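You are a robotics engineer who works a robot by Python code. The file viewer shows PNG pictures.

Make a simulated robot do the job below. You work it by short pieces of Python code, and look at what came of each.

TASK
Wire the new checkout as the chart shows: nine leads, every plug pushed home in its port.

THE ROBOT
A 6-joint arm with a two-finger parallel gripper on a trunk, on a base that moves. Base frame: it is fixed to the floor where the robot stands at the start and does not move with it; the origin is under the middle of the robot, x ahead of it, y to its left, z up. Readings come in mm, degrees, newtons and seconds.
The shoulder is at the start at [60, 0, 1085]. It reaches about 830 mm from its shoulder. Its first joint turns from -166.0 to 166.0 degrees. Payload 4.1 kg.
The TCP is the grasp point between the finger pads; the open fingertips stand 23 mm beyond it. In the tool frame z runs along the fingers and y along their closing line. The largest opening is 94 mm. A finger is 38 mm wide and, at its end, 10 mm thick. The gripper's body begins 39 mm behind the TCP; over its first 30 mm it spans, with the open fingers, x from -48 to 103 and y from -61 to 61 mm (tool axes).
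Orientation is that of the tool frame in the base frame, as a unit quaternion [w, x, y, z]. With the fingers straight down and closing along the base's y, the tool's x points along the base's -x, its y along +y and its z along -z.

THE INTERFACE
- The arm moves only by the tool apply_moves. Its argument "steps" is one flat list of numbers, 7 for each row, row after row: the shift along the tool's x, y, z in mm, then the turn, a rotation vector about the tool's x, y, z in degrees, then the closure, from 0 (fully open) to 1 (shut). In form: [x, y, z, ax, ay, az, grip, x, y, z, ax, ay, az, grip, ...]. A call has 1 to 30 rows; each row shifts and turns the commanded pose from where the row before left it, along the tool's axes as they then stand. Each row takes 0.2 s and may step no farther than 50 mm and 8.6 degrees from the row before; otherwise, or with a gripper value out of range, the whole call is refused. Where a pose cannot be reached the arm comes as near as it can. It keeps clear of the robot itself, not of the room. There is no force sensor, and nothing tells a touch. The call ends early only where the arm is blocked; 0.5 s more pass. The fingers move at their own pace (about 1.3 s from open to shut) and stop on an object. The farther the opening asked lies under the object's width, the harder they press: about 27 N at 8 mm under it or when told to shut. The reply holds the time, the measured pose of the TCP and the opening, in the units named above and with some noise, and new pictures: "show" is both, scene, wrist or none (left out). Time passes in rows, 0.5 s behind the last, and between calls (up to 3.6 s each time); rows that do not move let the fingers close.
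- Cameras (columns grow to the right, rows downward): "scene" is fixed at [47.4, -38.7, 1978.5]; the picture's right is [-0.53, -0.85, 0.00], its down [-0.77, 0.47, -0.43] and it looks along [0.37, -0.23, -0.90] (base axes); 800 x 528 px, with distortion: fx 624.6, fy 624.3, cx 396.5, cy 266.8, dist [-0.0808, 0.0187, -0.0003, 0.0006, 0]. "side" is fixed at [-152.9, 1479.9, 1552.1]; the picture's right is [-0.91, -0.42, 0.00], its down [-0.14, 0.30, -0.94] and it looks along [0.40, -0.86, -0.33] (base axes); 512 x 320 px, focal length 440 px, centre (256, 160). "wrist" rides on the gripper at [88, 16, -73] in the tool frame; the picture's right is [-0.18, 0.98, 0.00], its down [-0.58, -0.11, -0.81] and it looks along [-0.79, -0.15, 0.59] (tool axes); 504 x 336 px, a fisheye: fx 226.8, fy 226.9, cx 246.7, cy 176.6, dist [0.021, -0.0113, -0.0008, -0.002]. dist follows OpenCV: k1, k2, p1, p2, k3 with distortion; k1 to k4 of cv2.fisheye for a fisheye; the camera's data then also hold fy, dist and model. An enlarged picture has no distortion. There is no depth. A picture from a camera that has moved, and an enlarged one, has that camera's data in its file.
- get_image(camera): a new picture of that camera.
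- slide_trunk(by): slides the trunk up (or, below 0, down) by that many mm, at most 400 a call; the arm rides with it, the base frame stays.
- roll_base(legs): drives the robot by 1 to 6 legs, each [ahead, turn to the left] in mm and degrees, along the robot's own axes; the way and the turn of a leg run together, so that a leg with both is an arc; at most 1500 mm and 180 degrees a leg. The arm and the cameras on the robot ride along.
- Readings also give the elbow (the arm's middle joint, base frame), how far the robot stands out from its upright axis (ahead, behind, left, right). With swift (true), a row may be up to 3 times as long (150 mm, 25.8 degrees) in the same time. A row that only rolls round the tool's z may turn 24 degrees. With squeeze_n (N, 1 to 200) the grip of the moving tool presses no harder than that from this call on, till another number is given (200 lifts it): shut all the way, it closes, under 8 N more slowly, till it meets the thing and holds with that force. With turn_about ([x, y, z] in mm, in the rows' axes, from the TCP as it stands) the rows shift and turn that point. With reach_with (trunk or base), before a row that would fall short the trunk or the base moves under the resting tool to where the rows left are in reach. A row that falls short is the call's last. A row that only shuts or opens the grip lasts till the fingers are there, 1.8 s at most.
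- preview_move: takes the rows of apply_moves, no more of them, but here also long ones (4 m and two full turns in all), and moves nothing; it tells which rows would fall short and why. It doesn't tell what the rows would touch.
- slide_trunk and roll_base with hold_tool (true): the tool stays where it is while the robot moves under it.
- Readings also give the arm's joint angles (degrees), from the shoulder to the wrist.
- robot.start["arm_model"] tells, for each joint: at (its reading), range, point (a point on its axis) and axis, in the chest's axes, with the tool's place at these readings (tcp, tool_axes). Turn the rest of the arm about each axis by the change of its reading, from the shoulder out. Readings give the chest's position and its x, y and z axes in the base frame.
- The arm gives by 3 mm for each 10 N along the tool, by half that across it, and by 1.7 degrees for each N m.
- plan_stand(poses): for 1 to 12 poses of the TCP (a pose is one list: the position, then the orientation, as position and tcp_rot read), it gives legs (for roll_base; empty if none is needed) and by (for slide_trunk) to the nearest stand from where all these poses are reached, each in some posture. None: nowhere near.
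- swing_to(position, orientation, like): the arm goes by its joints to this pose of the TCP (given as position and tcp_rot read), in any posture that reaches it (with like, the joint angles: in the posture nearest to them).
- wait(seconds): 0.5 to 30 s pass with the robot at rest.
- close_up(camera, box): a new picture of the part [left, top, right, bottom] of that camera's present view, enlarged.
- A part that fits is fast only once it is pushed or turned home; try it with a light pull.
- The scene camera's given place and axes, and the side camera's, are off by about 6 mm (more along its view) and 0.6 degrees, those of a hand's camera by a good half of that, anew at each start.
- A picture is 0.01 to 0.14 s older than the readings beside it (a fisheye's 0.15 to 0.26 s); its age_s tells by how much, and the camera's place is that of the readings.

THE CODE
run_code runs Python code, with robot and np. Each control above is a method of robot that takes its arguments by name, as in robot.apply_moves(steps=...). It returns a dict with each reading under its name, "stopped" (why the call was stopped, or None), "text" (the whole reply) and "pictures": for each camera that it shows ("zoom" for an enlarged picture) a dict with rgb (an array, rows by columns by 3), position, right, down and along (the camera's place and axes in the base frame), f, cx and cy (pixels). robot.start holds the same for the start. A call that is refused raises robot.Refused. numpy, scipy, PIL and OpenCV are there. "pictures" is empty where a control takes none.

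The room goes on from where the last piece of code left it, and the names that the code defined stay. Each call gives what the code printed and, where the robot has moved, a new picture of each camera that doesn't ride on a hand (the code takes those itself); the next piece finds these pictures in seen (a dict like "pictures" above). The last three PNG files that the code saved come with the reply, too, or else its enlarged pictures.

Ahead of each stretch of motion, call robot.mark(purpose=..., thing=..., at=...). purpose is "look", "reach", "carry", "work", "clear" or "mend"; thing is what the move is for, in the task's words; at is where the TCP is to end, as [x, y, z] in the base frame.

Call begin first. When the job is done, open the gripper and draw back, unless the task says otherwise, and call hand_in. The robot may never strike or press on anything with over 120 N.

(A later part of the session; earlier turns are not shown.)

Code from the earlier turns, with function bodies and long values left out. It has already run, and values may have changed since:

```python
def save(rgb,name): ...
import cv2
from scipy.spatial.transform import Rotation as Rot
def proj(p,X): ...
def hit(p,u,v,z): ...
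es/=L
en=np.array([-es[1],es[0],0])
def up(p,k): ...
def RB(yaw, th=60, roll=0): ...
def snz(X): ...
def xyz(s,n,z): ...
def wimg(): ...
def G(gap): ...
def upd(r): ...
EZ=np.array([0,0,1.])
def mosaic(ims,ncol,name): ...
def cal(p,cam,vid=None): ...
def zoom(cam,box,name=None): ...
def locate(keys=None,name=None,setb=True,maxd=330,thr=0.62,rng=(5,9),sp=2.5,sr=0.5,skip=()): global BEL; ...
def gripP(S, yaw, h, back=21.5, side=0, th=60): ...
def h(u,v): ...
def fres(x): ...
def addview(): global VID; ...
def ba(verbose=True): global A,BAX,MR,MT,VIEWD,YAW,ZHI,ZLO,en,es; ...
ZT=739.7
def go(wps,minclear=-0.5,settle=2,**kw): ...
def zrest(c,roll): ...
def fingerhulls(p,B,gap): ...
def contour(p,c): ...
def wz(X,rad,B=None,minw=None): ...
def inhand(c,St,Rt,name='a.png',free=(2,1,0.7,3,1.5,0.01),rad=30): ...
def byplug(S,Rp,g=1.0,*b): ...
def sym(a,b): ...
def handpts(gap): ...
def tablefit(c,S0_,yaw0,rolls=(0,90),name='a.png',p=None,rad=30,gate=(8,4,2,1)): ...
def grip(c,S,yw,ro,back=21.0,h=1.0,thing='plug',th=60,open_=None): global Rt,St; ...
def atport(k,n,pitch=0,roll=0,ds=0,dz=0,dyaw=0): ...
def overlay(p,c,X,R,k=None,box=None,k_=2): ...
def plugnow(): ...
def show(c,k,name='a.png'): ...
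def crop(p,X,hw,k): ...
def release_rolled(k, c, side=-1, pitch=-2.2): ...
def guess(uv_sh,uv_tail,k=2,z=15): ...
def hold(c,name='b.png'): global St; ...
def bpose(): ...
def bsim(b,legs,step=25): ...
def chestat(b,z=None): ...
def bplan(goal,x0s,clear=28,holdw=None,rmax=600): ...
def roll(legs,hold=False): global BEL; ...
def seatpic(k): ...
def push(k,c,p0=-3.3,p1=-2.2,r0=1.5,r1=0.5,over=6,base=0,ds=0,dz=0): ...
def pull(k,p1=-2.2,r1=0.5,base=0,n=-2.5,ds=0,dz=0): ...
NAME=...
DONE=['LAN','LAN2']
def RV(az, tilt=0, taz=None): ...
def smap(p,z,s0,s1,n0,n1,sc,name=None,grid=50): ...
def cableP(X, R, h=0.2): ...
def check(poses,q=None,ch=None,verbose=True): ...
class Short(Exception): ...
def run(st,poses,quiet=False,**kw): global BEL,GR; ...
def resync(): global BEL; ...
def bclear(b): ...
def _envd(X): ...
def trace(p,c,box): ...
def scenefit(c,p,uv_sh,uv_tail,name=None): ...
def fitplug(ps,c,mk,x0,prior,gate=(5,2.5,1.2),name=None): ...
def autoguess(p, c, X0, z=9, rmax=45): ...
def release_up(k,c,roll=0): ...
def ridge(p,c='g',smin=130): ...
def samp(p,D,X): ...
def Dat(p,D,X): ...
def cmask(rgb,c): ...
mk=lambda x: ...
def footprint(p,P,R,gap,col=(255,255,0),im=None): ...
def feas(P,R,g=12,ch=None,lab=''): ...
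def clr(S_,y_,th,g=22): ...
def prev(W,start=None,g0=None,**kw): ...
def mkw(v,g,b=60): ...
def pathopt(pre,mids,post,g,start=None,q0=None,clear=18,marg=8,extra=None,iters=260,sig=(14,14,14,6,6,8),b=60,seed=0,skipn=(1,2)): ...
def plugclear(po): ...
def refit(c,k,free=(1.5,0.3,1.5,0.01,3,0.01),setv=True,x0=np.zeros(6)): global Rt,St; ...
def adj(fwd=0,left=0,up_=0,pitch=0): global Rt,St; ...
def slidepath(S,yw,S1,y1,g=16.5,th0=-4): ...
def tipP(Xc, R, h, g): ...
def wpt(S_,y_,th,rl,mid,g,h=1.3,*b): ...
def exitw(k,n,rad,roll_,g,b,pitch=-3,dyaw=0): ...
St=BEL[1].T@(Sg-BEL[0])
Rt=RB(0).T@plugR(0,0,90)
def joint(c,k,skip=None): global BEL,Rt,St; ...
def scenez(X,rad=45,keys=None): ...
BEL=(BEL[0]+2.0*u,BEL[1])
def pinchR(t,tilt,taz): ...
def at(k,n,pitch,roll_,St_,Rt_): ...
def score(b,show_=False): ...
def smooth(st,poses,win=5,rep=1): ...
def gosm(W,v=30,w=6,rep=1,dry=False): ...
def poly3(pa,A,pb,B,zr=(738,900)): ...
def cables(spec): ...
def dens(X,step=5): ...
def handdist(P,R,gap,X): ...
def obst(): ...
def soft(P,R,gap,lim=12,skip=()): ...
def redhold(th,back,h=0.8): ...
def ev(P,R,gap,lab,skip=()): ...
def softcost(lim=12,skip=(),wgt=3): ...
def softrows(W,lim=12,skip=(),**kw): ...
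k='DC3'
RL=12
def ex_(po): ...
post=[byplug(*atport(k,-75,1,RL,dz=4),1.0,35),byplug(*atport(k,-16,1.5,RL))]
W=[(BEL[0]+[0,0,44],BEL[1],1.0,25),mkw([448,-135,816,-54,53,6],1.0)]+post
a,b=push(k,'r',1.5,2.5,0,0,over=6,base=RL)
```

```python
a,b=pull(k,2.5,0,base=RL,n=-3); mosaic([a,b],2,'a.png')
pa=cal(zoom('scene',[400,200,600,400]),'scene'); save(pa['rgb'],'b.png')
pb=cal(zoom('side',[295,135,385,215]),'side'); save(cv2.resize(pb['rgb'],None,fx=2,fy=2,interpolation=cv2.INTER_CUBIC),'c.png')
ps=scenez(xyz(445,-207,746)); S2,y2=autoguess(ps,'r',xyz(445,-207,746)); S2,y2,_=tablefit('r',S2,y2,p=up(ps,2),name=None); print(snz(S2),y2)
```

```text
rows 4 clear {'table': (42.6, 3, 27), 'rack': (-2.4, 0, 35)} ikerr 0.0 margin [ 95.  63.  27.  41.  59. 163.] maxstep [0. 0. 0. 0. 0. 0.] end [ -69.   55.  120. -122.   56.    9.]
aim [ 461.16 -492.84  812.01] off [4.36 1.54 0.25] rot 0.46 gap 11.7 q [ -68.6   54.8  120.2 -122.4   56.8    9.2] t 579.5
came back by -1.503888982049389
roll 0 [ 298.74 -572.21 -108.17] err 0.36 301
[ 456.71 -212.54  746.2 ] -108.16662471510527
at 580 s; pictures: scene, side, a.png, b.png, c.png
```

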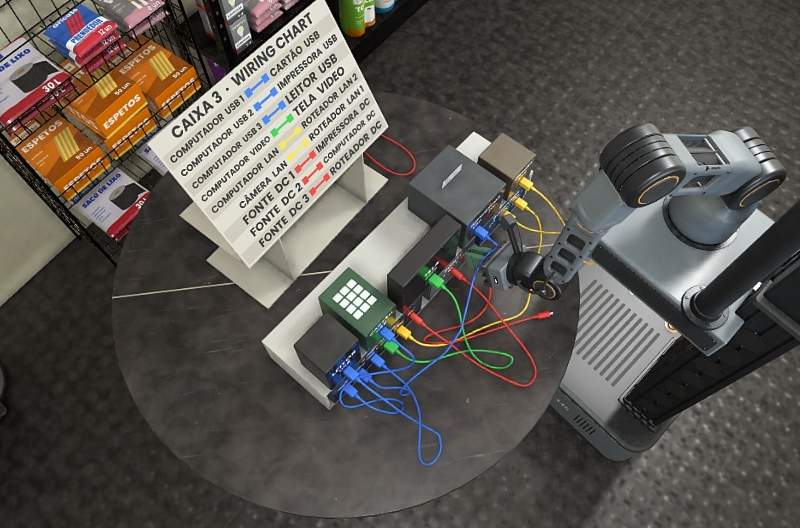

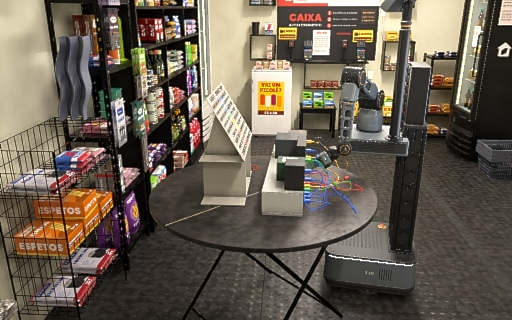

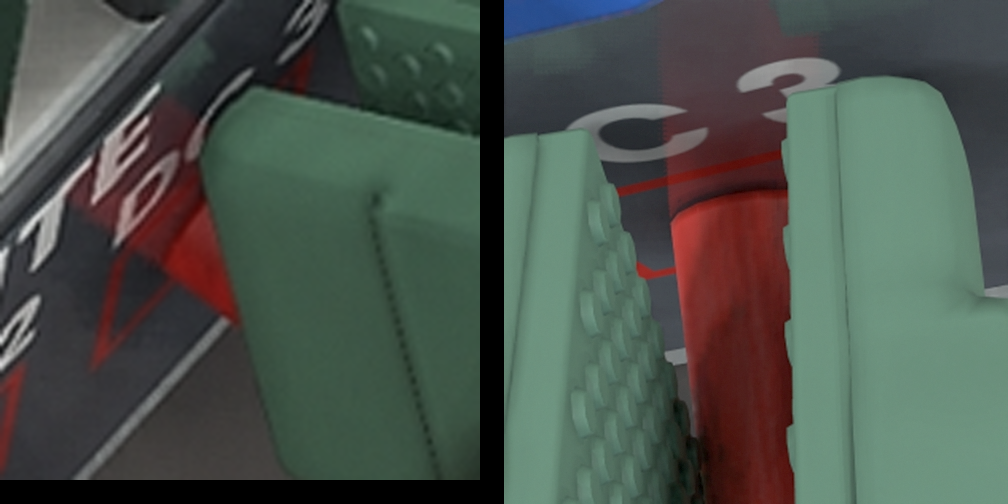

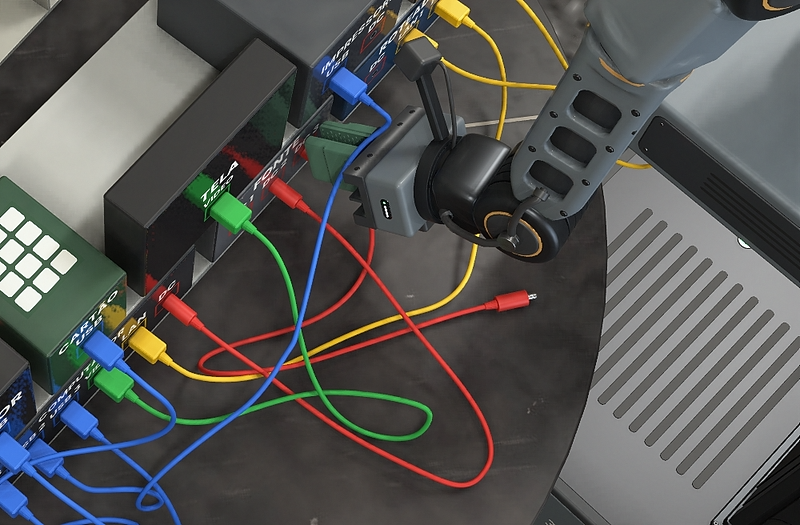

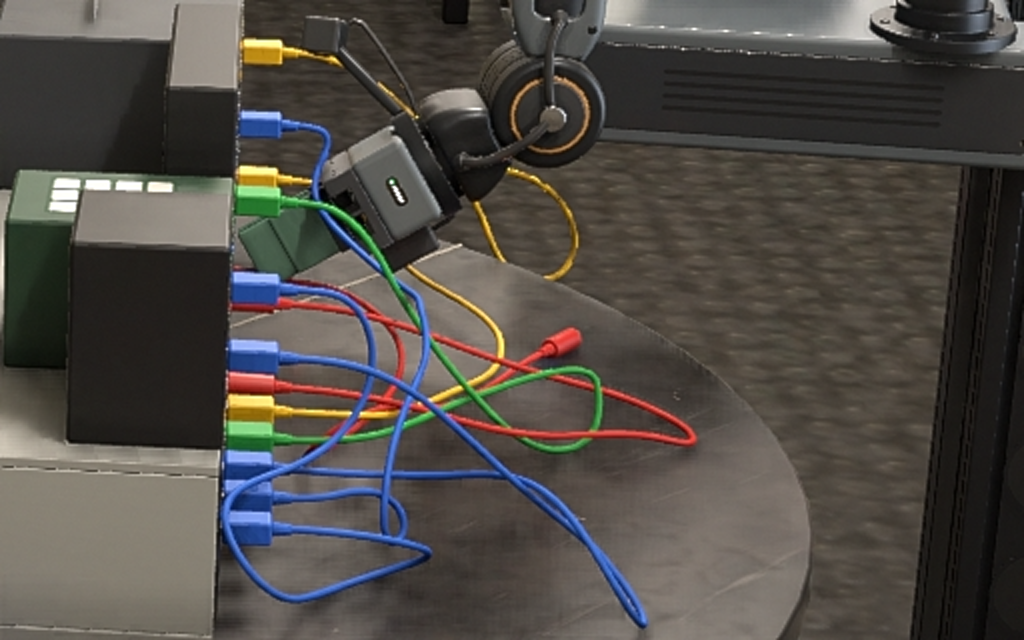

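```python
DONE.append('DC3')
yg=y2+7
hov=(gripP(S2,yg,0.7,21.5,th=57)+[0,0,48],RB(yg,57),G(25))
P_,R_,_=byplug(*atport(k,-1.2,2,RL))
pre=[(P_+16*EZ-34*en+3*es,R_,G(22),15),(P_+24*EZ-70*en+5*es,RB(YAW-8,58,8),G(24),30)]
mid=pathopt(pre,[(430,-165,828,-50,56,4)],[hov],G(25),start=(P_,R_),extra=softcost(12,skip=('DC3',)),iters=100,skipn=(3,1))
W=pre+mid+[hov]; prev(W,start=(P_,R_),g0=G(22)); softrows(W,start=(P_,R_),g0=G(22))
```

```text
cost 660 pen 34 [[433.0, -172.0, 819.0, -51.0, 55.0, 4.0]]
rows 19 clear {'table': (48.6, 12, 27), 'rack': (21.5, 0, 35)} ikerr 0.0 margin [ 79.  53.  22.  45.  27. 160.] maxstep [ 6.  2.  4. 14.  3.  6.] end [-71.  65.  84.   4.  88.   2.]
every row is in reach
0 [433. -51. 822.] {'blue': ('fin', 1), 'DC3': ('fin', 11)}
1 [435. -83. 832.] {'blue': ('fin', 6)}
2 [ 436. -104.  835.] {}
3 [ 436. -113.  833.] {}
4 [ 435. -122.  831.] {}
5 [ 435. -130.  829.] {}
6 [ 434. -139.  827.] {}
7 [ 434. -147.  825.] {}
8 [ 434. -156.  823.] {}
9 [ 433. -164.  821.] {}
10 [ 433. -171.  819.] {}
11 [ 433. -176.  818.] {}
12 [ 432. -180.  818.] {}
13 [ 432. -183.  818.] {}
14 [ 431. -187.  818.] {}
15 [ 431. -191.  817.] {}
16 [ 430. -194.  817.] {}
17 [ 430. -197.  817.] {}
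18 [ 430. -198.  817.] {}
at 580 s; pictures: scene, side
```

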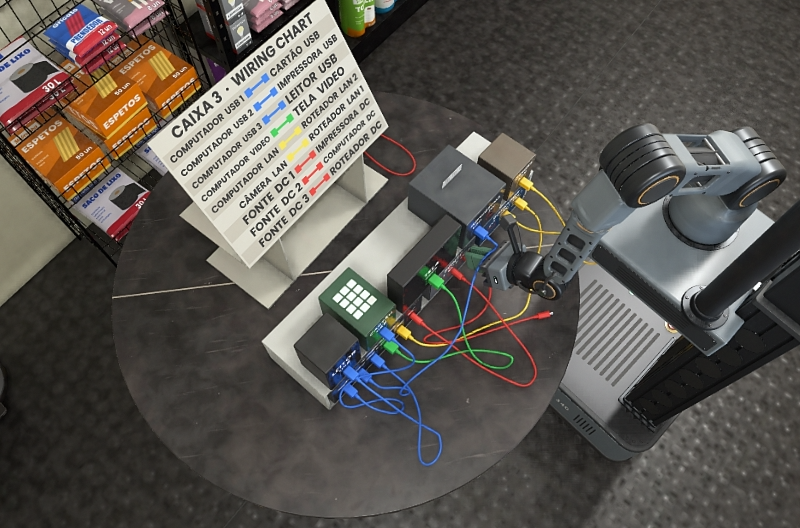

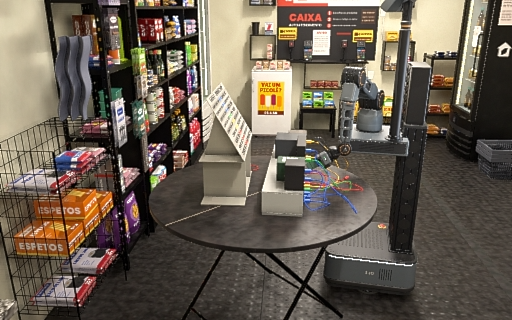

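```python
robot.mark(purpose='clear',thing='let go of the plug in '+NAME[k],at=list(pre[1][0]))
run(BEL,[(P_,R_,G(14)),(P_,R_,G(22))],quiet=True)
robot.mark(purpose='reach',thing='red lead, second plug',at=list(hov[0]))
go(W,v0=12,minclear=-1); resync()
S,yw,ro=tablefit('r',S2,y2); print(snz(S),yw)
save(wimg()['rgb'],'b.png'); save(seatpic('DC3'),'c.png')
```

```text
rows 19 clear {'table': (48.6, 12, 27), 'rack': (19.8, 0, 35)} ikerr 0.0 margin [ 79.  53.  22.  45.  27. 160.] maxstep [ 6.  2.  4. 15.  3.  6.] end [-71.  65.  84.   4.  88.   2.]
aim [ 304.63 -542.35  816.86] off [ 1.08 -1.37 -0.67] rot 0.46 gap 24.5 q [-70.8  65.1  84.1   3.3  88.    2.1] t 584.9
roll 0 [ 300.88 -573.47 -108.11] err 0.15 415
[ 458.56 -210.88  746.2 ] -108.10669521172542
at 585 s; pictures: scene, side, a.png, b.png, c.png
```

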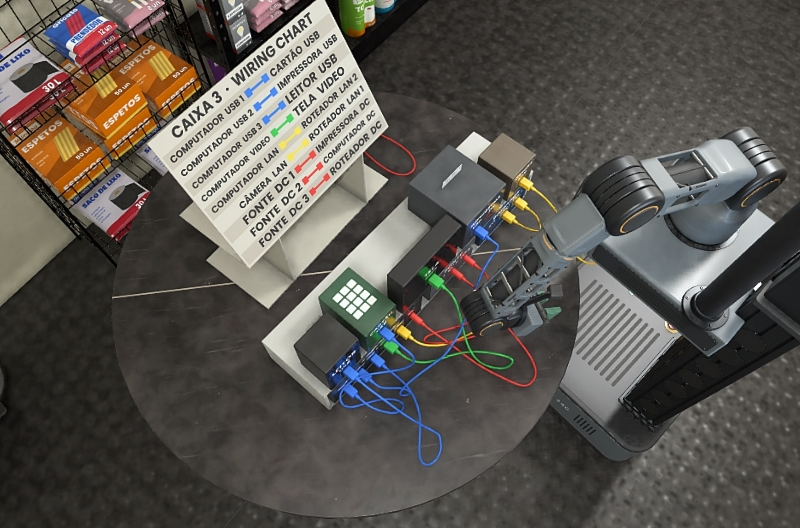

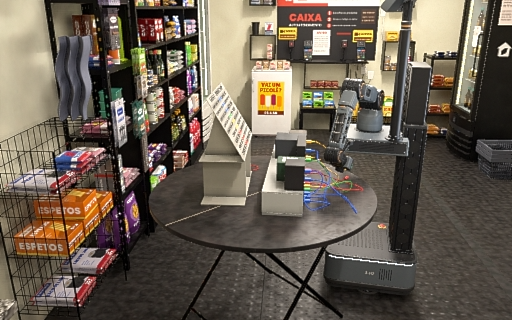

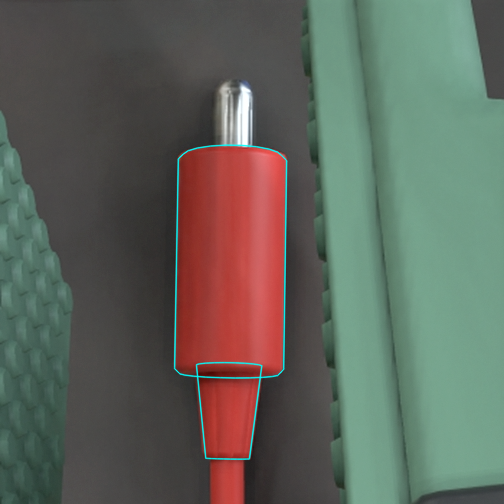

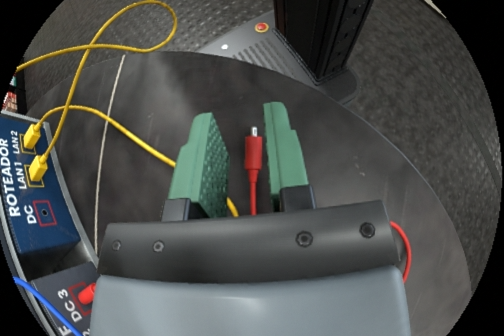

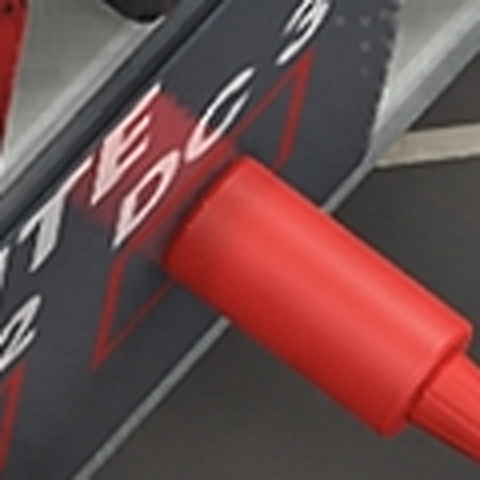

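```python
grip('r',S,yw+5,0,back=22,h=0.5,thing='red lead, second plug',th=57,open_=21)
hold('r'); St[1]=0; print(RB(0,57)@St)
k='RDC'; RL=-14
pre=[(BEL[0]+[0,0,44],BEL[1],1.0,25)]
post=[byplug(*atport(k,-70,1,RL,dz=4,ds=-8),1.0,35),byplug(*atport(k,-16,1.5,RL))]
sc_=softcost(10)
mid=pathopt(pre,[(465,-160,820,-45,57,-6)],post,1.0,extra=ex_,iters=120,skipn=(2,3),clear=18)
W=pre+mid+post; prev(W,v=32,v0=12,v1=6); softrows(W,v=32,v0=12,v1=6)
```

```text
rows 6 clear {'table': (0.5, 5, 0)} ikerr 0.0 margin [ 93.  46.  64. 159.  28. 169.] maxstep [0. 2. 1. 0. 1. 0.] end [-70.  72.  79.   5.  85.   3.]
aim [ 307.89 -543.33  768.66] off [1.17 1.1  0.18] rot 0.37 gap 20.8 q [-69.6  72.4  78.8   4.6  85.6   2.4] t 586.6
aim [ 307.89 -543.33  768.66] off [ 1.18  1.19 -0.15] rot 0.37 gap 11.7 q [-69.6  72.5  78.7   4.6  85.6   2.4] t 587.7
in hand: fwd,left,up,yaw,pitch,roll [ 0.85 -0.3  -0.05 -0.   -0.    0.  ] err 0.26 176 shoulder [ 32.92  -0.3  -20.86]
[ 31.78   0.   -22.55]
cost 690 pen 14 [[464.0, -159.0, 805.0, -57.0, 61.0, -4.0]]
rows 21 clear {'table': (18.1, 0, 0), 'rack': (18.7, 20, 9), 'self': (36.7, 17, 42)} ikerr 0.0 margin [ 82.  48.  17.  54.  27. 150.] maxstep [ 5.  4.  4. 10.  3.  3.] end [ -68.   54.  128. -110.   60.  -14.]
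every row is in reach
0 [ 432. -195.  786.] {'blue': ('wrist', -7), 'green': ('wrist', -5), 'red': ('body', -6)}
1 [ 434. -193.  812.] {}
2 [ 439. -187.  811.] {}
3 [ 444. -182.  810.] {}
4 [ 449. -176.  809.] {'red': ('body', 12)}
5 [ 454. -171.  807.] {}
6 [ 459. -165.  806.] {}
7 [ 463. -160.  806.] {}
8 [ 468. -154.  806.] {}
9 [ 472. -149.  807.] {}
10 [ 476. -143.  808.] {}
11 [ 481. -138.  809.] {}
12 [ 485. -132.  809.] {}
13 [ 489. -126.  810.] {}
14 [ 494. -121.  811.] {}
15 [ 498. -115.  812.] {}
16 [ 502. -110.  813.] {}
17 [ 507. -102.  814.] {}
18 [512. -76. 812.] {}
19 [515. -58. 811.] {}
20 [516. -48. 810.] {}
at 588 s; pictures: scene, side, b.png
```

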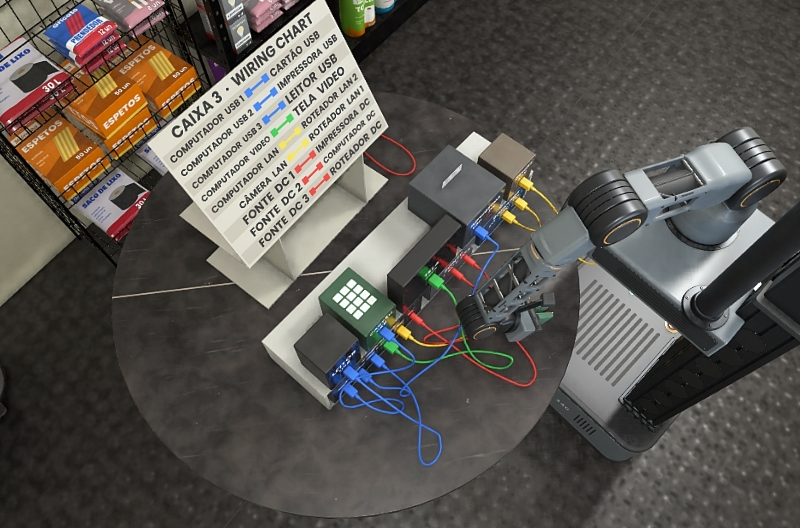

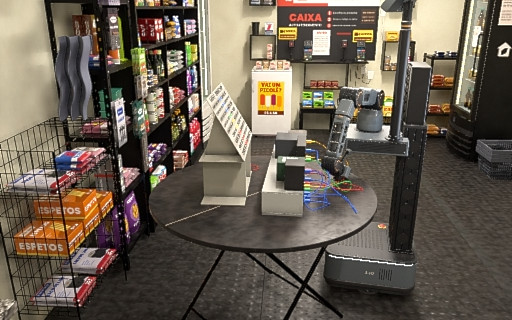

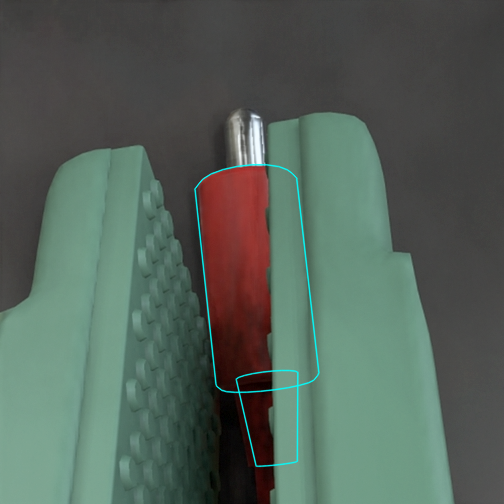

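```python
W=[pre[0],mkw([464,-159,814,-57,59,-5],1.0)]+post
robot.mark(purpose='carry',thing='red plug to '+NAME[k],at=list(W[-1][0]))
go(W,v=32,v0=12,v1=6,settle=3); resync()
locate(skip=DONE,rng=(9,14)); show('r',k); save(wimg()['rgb'],'c.png')
```

```text
rows 21 clear {'table': (18.1, 0, 0), 'rack': (18.7, 20, 9), 'self': (36.7, 17, 42)} ikerr 0.0 margin [ 82.  48.  17.  54.  27. 149.] maxstep [ 5.  4.  4. 10.  3.  4.] end [ -68.   54.  128. -110.   60.  -14.]
aim [ 473.23 -578.37  809.92] off [0.53 0.01 1.5 ] rot 0.46 gap 11.8 q [ -68.1   53.9  128.2 -109.7   60.2  -13.7] t 592.6
too few ports 1
shoulder from port s,n,z [  0.03 -15.96   0.91] scene reg [[0.7, 2.0]]
at 593 s; pictures: scene, side, a.png, c.png
```

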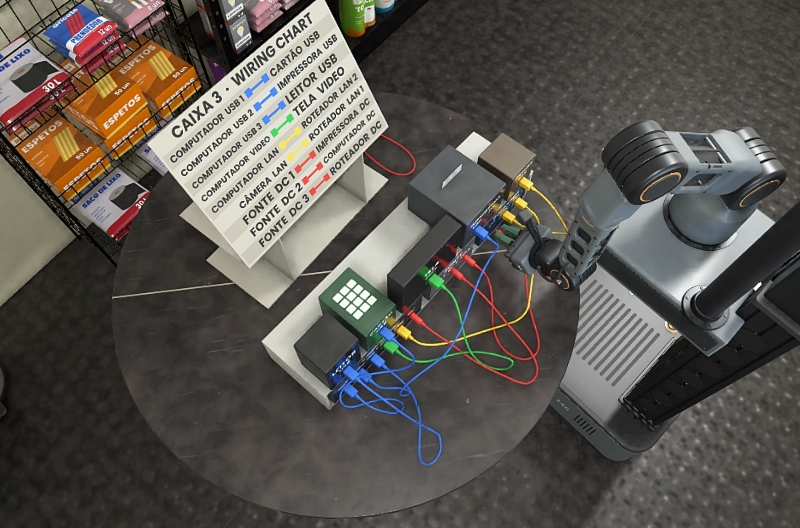

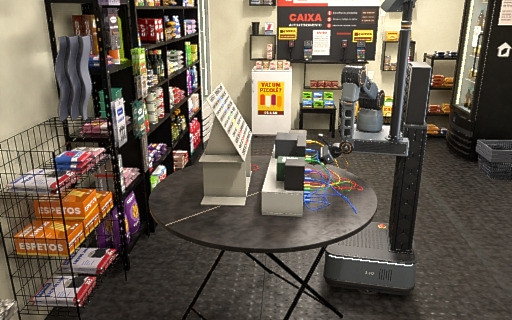

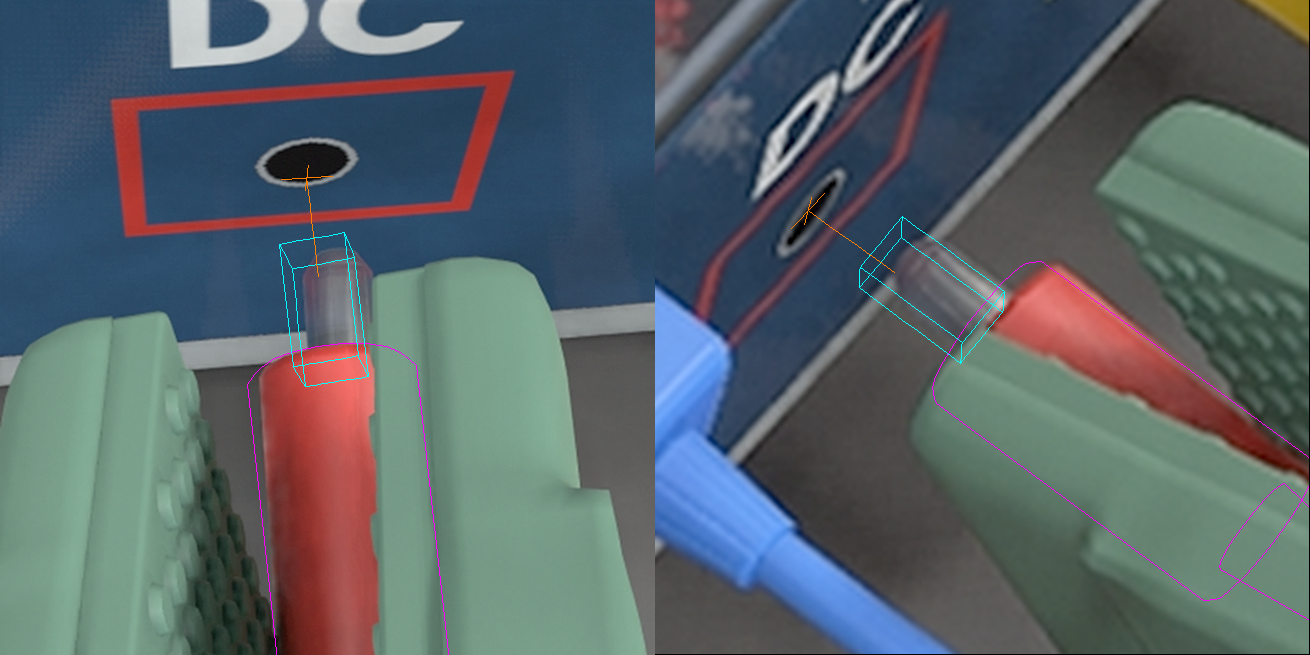

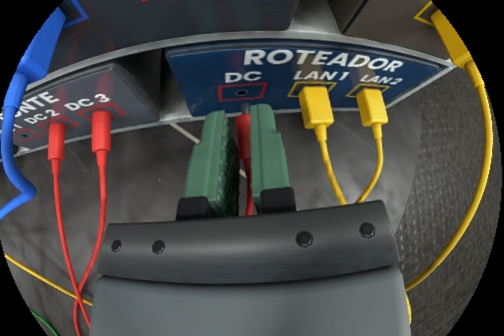

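```python
refit('r',k,free=(1.0,0.6,1.0,4,5,0.01)); joint('r',k); refit('r',k,free=(0.5,0.5,0.5,3,3,0.01)); show('r',k)
pa=cal(zoom('scene',[400,200,600,400]),'scene'); save(pa['rgb'],'b.png')
pb=cal(zoom('side',[295,135,385,215]),'side'); save(cv2.resize(pb['rgb'],None,fx=2,fy=2,interpolation=cv2.INTER_CUBIC),'c.png')
print(RB(0,57)@St, Rot.from_matrix(RB(0,57)@Rt).as_euler('ZYX',degrees=True))
```

```text
refit fwd,left,up,yaw,pitch,roll [ 0.23 -0.9  -0.22 -2.08  1.28  0.  ] err 0.15 224
joint ['RDC'] hand s,n,z [ 0.03 -1.02 -0.99] plug fwd,left,up,pitch [-0.13 -0.16  0.33  0.21] 196 45 St [ 33.02  -1.06 -20.75]
refit fwd,left,up,yaw,pitch,roll [-0.05 -0.13  0.29 -0.95  0.34  0.  ] err 0.15 236
shoulder from port s,n,z [  1.12 -16.94   0.59] scene reg [[0.7, 2.0]]
[ 31.85  -1.19 -22.16] [-3.03 -1.83 -0.14]
at 593 s; pictures: a.png, b.png, c.png
```

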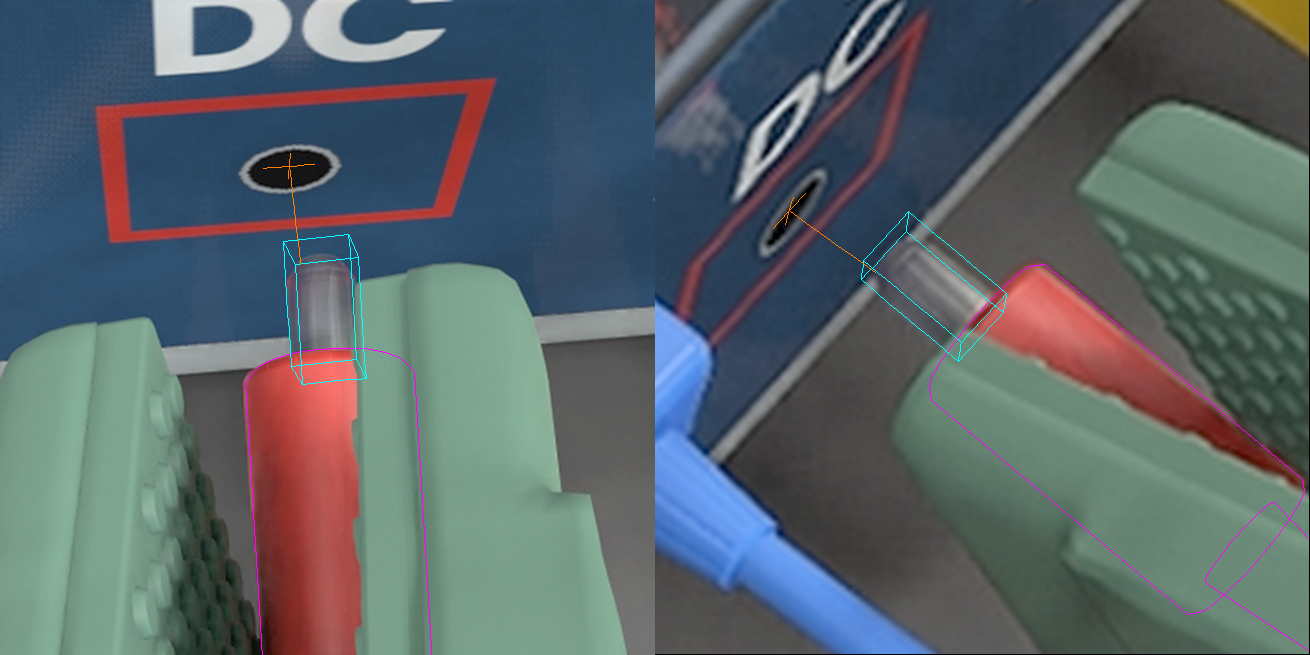

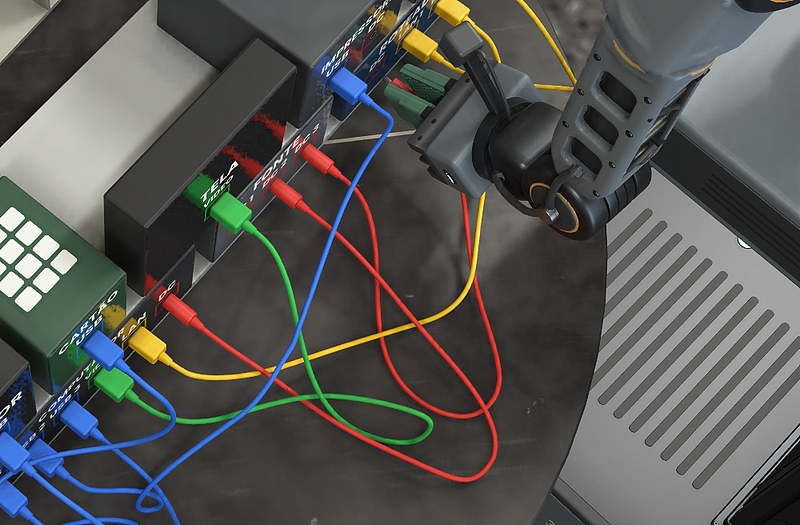

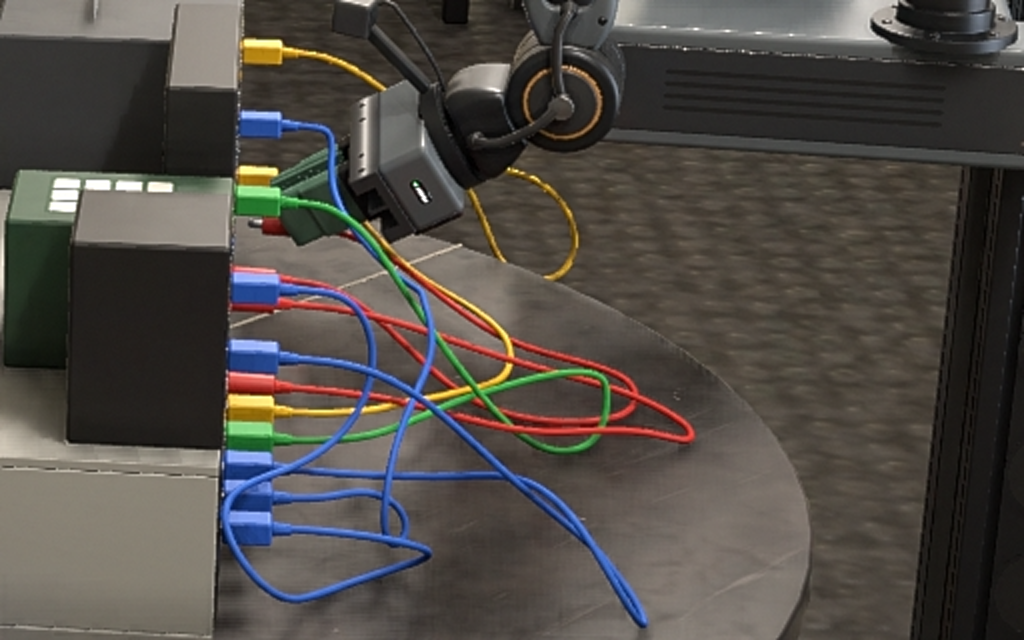

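```python
a,b=push(k,'r',1.5,2.0,0,0,over=6,base=RL); mosaic([a,b],2,'a.png')
```

```text
rows 8 clear {'table': (40.5, 7, 1), 'rack': (-4.1, 7, 35), 'self': (32.2, 2, 56)} ikerr 0.0 margin [ 97.  65.  18.  48.  56. 156.] maxstep [1. 1. 0. 2. 1. 0.] end [ -64.   53.  128. -116.   58.  -16.]
aim [ 494.7  -571.85  810.34] off [-3.87 -2.3   1.89] rot 0.84 gap 11.7 q [ -63.6   52.5  128.1 -115.6   57.   -16.1] t 594.7
lag s,n,z 1.1668997134133297 -6.330194673177652 -0.33820567645386745
at 595 s; pictures: scene, side, a.png
```

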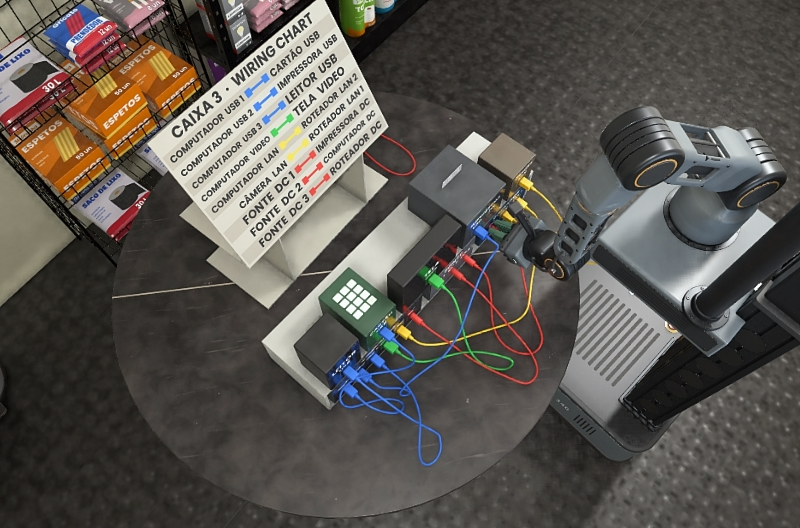

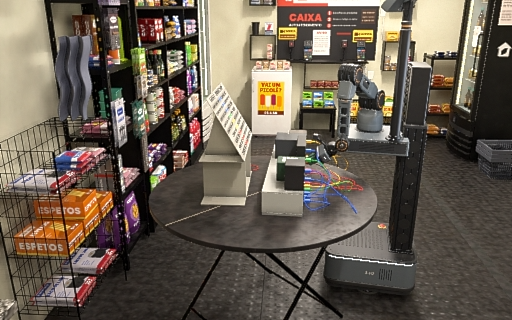

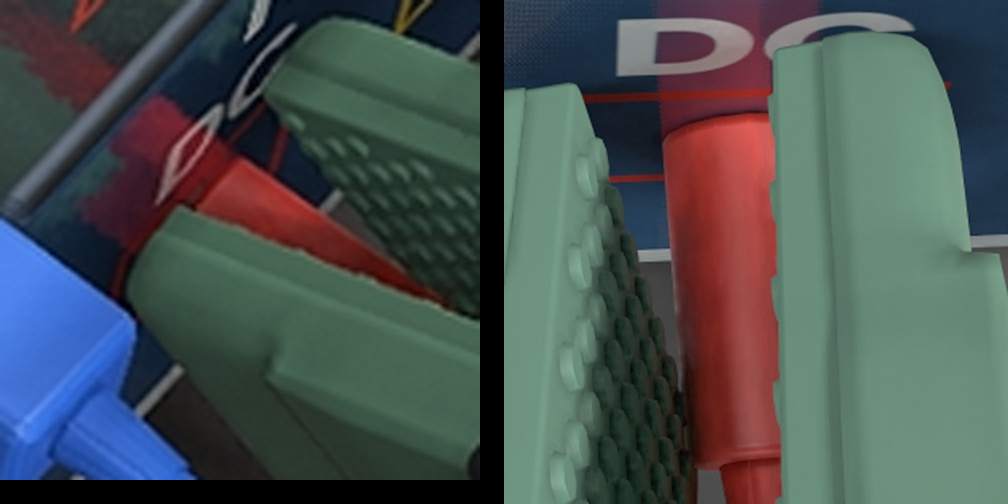

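```python
a,b=pull(k,2.0,0,base=RL,n=-3); mosaic([a,b],2,'a.png')
pa=cal(zoom('scene',[320,90,500,230]),'scene'); save(pa['rgb'],'b.png')
pb=cal(zoom('side',[200,135,300,200]),'side'); save(cv2.resize(pb['rgb'],None,fx=2,fy=2,interpolation=cv2.INTER_CUBIC),'c.png')
```

```text
rows 4 clear {'table': (40.5, 0, 1), 'rack': (-1.5, 0, 35), 'self': (33.6, 3, 56)} ikerr 0.0 margin [ 99.  65.  19.  48.  57. 157.] maxstep [0. 0. 0. 0. 0. 0.] end [ -65.   53.  128. -115.   58.  -15.]
aim [ 486.13 -574.61  810.34] off [ 3.89 -0.11  0.89] rot 0.42 gap 11.7 q [ -64.3   53.1  128.1 -115.3   58.4  -15.3] t 596.0
came back by 0.4113920494402353
at 596 s; pictures: scene, side, a.png, b.png, c.png
```

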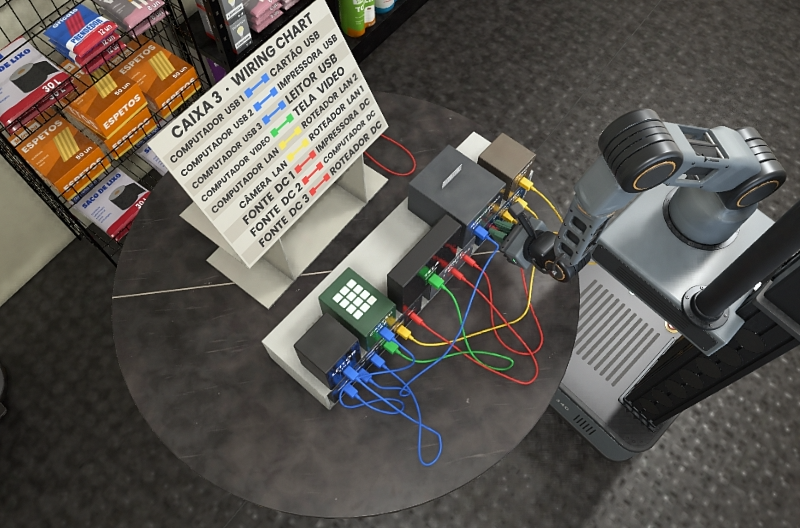

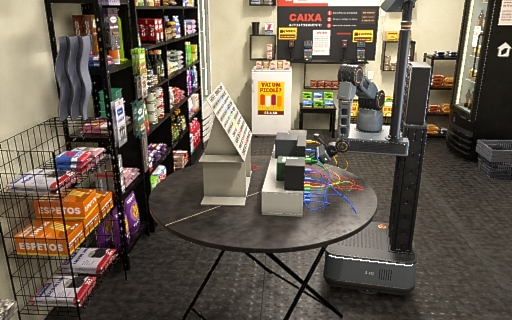

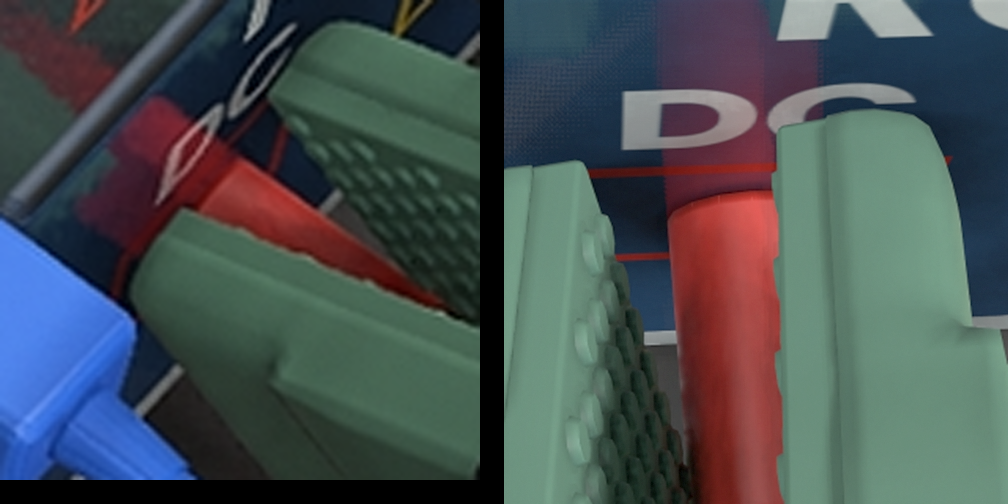

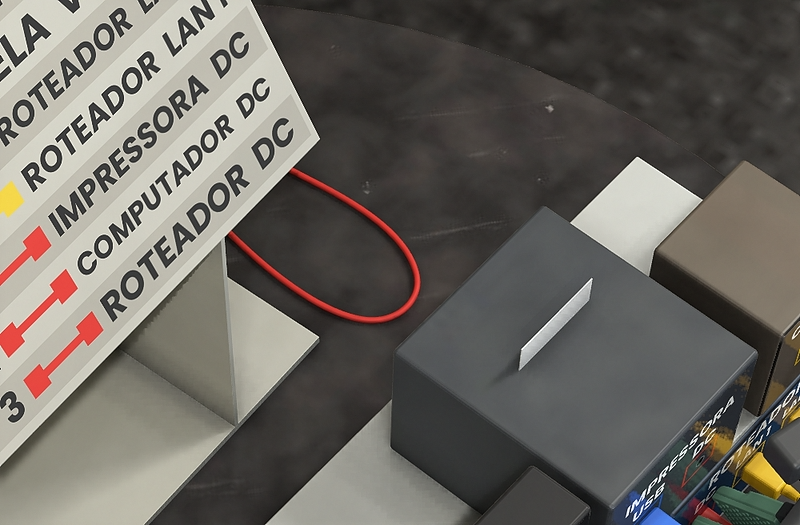

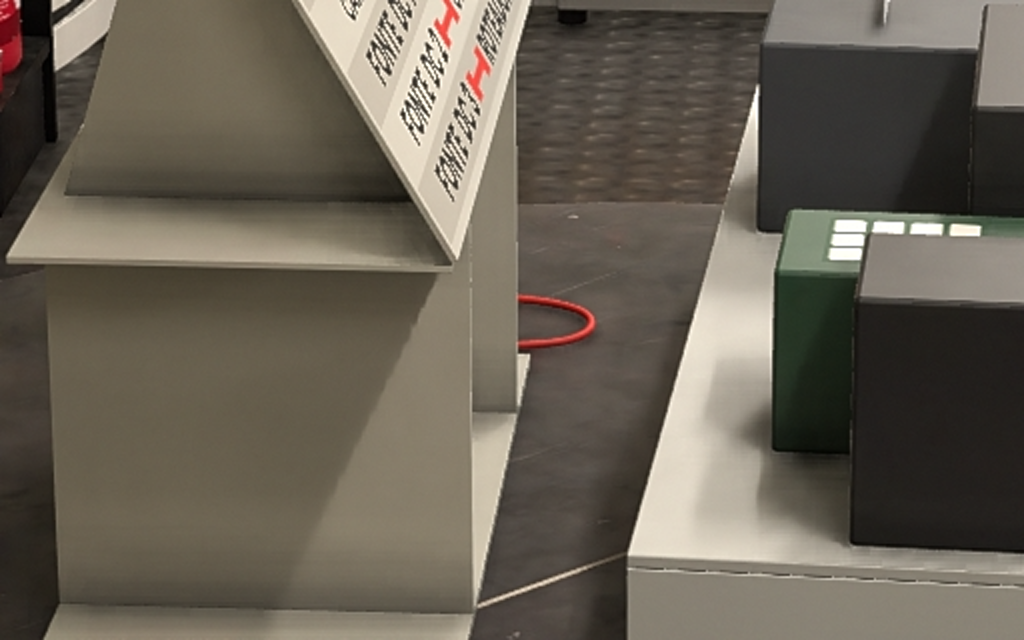

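```python
DONE.append('RDC')
pm=cal(zoom('scene',[320,210,620,500]),'scene'); smap(pm,ZT+3,-50,650,-380,20,2,'a.png')
smap(pa,ZT+2.2,440,680,170,400,4,'b.png')
Dm=ridge(pa,'r'); 
for u_,v_ in [(290,170),(340,196),(385,226),(410,255),(418,282),(405,310),(378,320),(340,313),(290,287),(235,238)]:
    X=hit(pa,u_,v_,ZT+2.2); print((u_,v_),np.round(snz(X)),np.round(proj(pb,X)[0]*2))
Xa=xyz(540,233,ZT+2)
for az in(-90,-72,-50,90,108):
    for tilt,taz in((0,0),(10,60),(15,90),(15,40),(25,80)):
        R_=RV(az,tilt,taz); feas(cableP(Xa,R_),R_,16,lab='az%d t%d taz%d'%(az,tilt,taz))
```

```text
(290, 170) [579. 378. 742.] [357. 303.]
(340, 196) [585. 338. 742.] [429. 303.]
(385, 226) [586. 300. 742.] [498. 305.]
(410, 255) [579. 273. 742.] [545. 312.]
(418, 282) [566. 255. 742.] [575. 321.]
(405, 310) [543. 247. 742.] [584. 336.]
(378, 320) [526. 255. 742.] [565. 346.]
(340, 313) [514. 277. 742.] [521. 352.]
(290, 287) [508. 315. 742.] [450. 353.]
(235, 238) [514. 368. 742.] [353. 345.]
az-90 t0 taz0 [-26.  79.  46.  -0.  55. -51.] margin 39 {'table': 0.2, 'rack': -6.7, 'chart': 2.5}
az-90 t10 taz60 [-26.  73.  59.   6.  39. -56.] margin 45 {'table': -1.4, 'rack': -15.1, 'chart': 21.8}
az-90 t15 taz90 [-24.  74.  57.  19.  41. -67.] margin 44 {'table': 0.2, 'rack': -9.3, 'chart': 33.7}
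az-90 t15 taz40 [-27.  70.  66.   0.  29. -51.] margin 48 {'table': -3.4, 'rack': -24.6, 'chart': 30.2}
az-90 t25 taz80 [-22.  70.  68.  38.  29. -88.] margin 48 {'table': -1.1, 'rack': -17.7, 'chart': 35.6}
az-72 t0 taz0 [-26.  79.  46.  -0.  55. -69.] margin 39 {'table': 0.2, 'rack': 7.7, 'chart': 2.5}
az-72 t10 taz60 [-26.  73.  60.   6.  38. -74.] margin 45 {'table': -2.1, 'rack': -1.4, 'chart': 24.9}
az-72 t15 taz90 [-24.  73.  59.  19.  40. -86.] margin 45 {'table': -1.2, 'rack': 2.4, 'chart': 33.9}
az-72 t15 taz40 [-27.  70.  68.   0.  28. -69.] margin 48 {'table': -4.1, 'rack': -13.0, 'chart': 36.0}
az-72 t25 taz80 [ -22.   69.   70.   39.   28. -107.] margin 49 {'table': -3.4, 'rack': -11.5, 'chart': 36.5}
az-50 t0 taz0 [-26.  79.  46.  -0.  55. -91.] margin 39 {'table': 0.2, 'rack': 3.6, 'chart': 2.5}
az-50 t10 taz60 [-25.  72.  61.   6.  37. -97.] margin 46 {'table': -2.7, 'rack': -7.4, 'chart': 32.3}
az-50 t15 taz90 [ -24.   72.   61.   19.   39. -108.] margin 46 {'table': -2.8, 'rack': -8.2, 'chart': 42.8}
az-50 t15 taz40 [-26.  69.  68.   1.  27. -92.] margin 49 {'table': -4.5, 'rack': -16.0, 'chart': 40.6}
az-50 t25 taz80 [ -22.   69.   72.   41.   27. -130.] margin 42 {'table': -5.6, 'rack': -18.8}
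az90 t0 taz0 [-26.  79.  46.  -0.  55. 129.] margin 39 {'table': 0.2, 'rack': 4.2, 'chart': 2.5}
az90 t10 taz60 [-26.  73.  59.   6.  39. 124.] margin 45 {'table': -1.4, 'rack': -3.4, 'chart': 21.0}
az90 t15 taz90 [-24.  74.  58.  19.  41. 113.] margin 44 {'table': 0.2, 'rack': 1.7, 'chart': 31.3}
az90 t15 taz40 [-27.  70.  66.   0.  29. 129.] margin 43 {'table': -3.4, 'rack': -14.8, 'chart': 24.0}
az90 t25 taz80 [-22.  70.  69.  38.  29.  92.] margin 48 {'table': -1.1, 'rack': -7.5, 'chart': 18.5}
az108 t0 taz0 [-26.  79.  46.  -0.  55. 111.] margin 39 {'table': 0.2, 'rack': 7.7, 'chart': 2.5}
az108 t10 taz60 [-26.  73.  60.   6.  38. 106.] margin 45 {'table': -2.1, 'rack': -1.4, 'chart': 24.9}
az108 t15 taz90 [-24.  73.  59.  19.  40.  94.] margin 45 {'table': -1.2, 'rack': 2.4, 'chart': 32.3}
az108 t15 taz40 [-27.  70.  68.   0.  28. 111.] margin 48 {'table': -4.1, 'rack': -12.9, 'chart': 36.0}
az108 t25 taz80 [-22.  69.  70.  39.  28.  73.] margin 49 {'table': -3.4, 'rack': -11.5, 'chart': 27.7}
at 596 s; pictures: a.png, b.png
```

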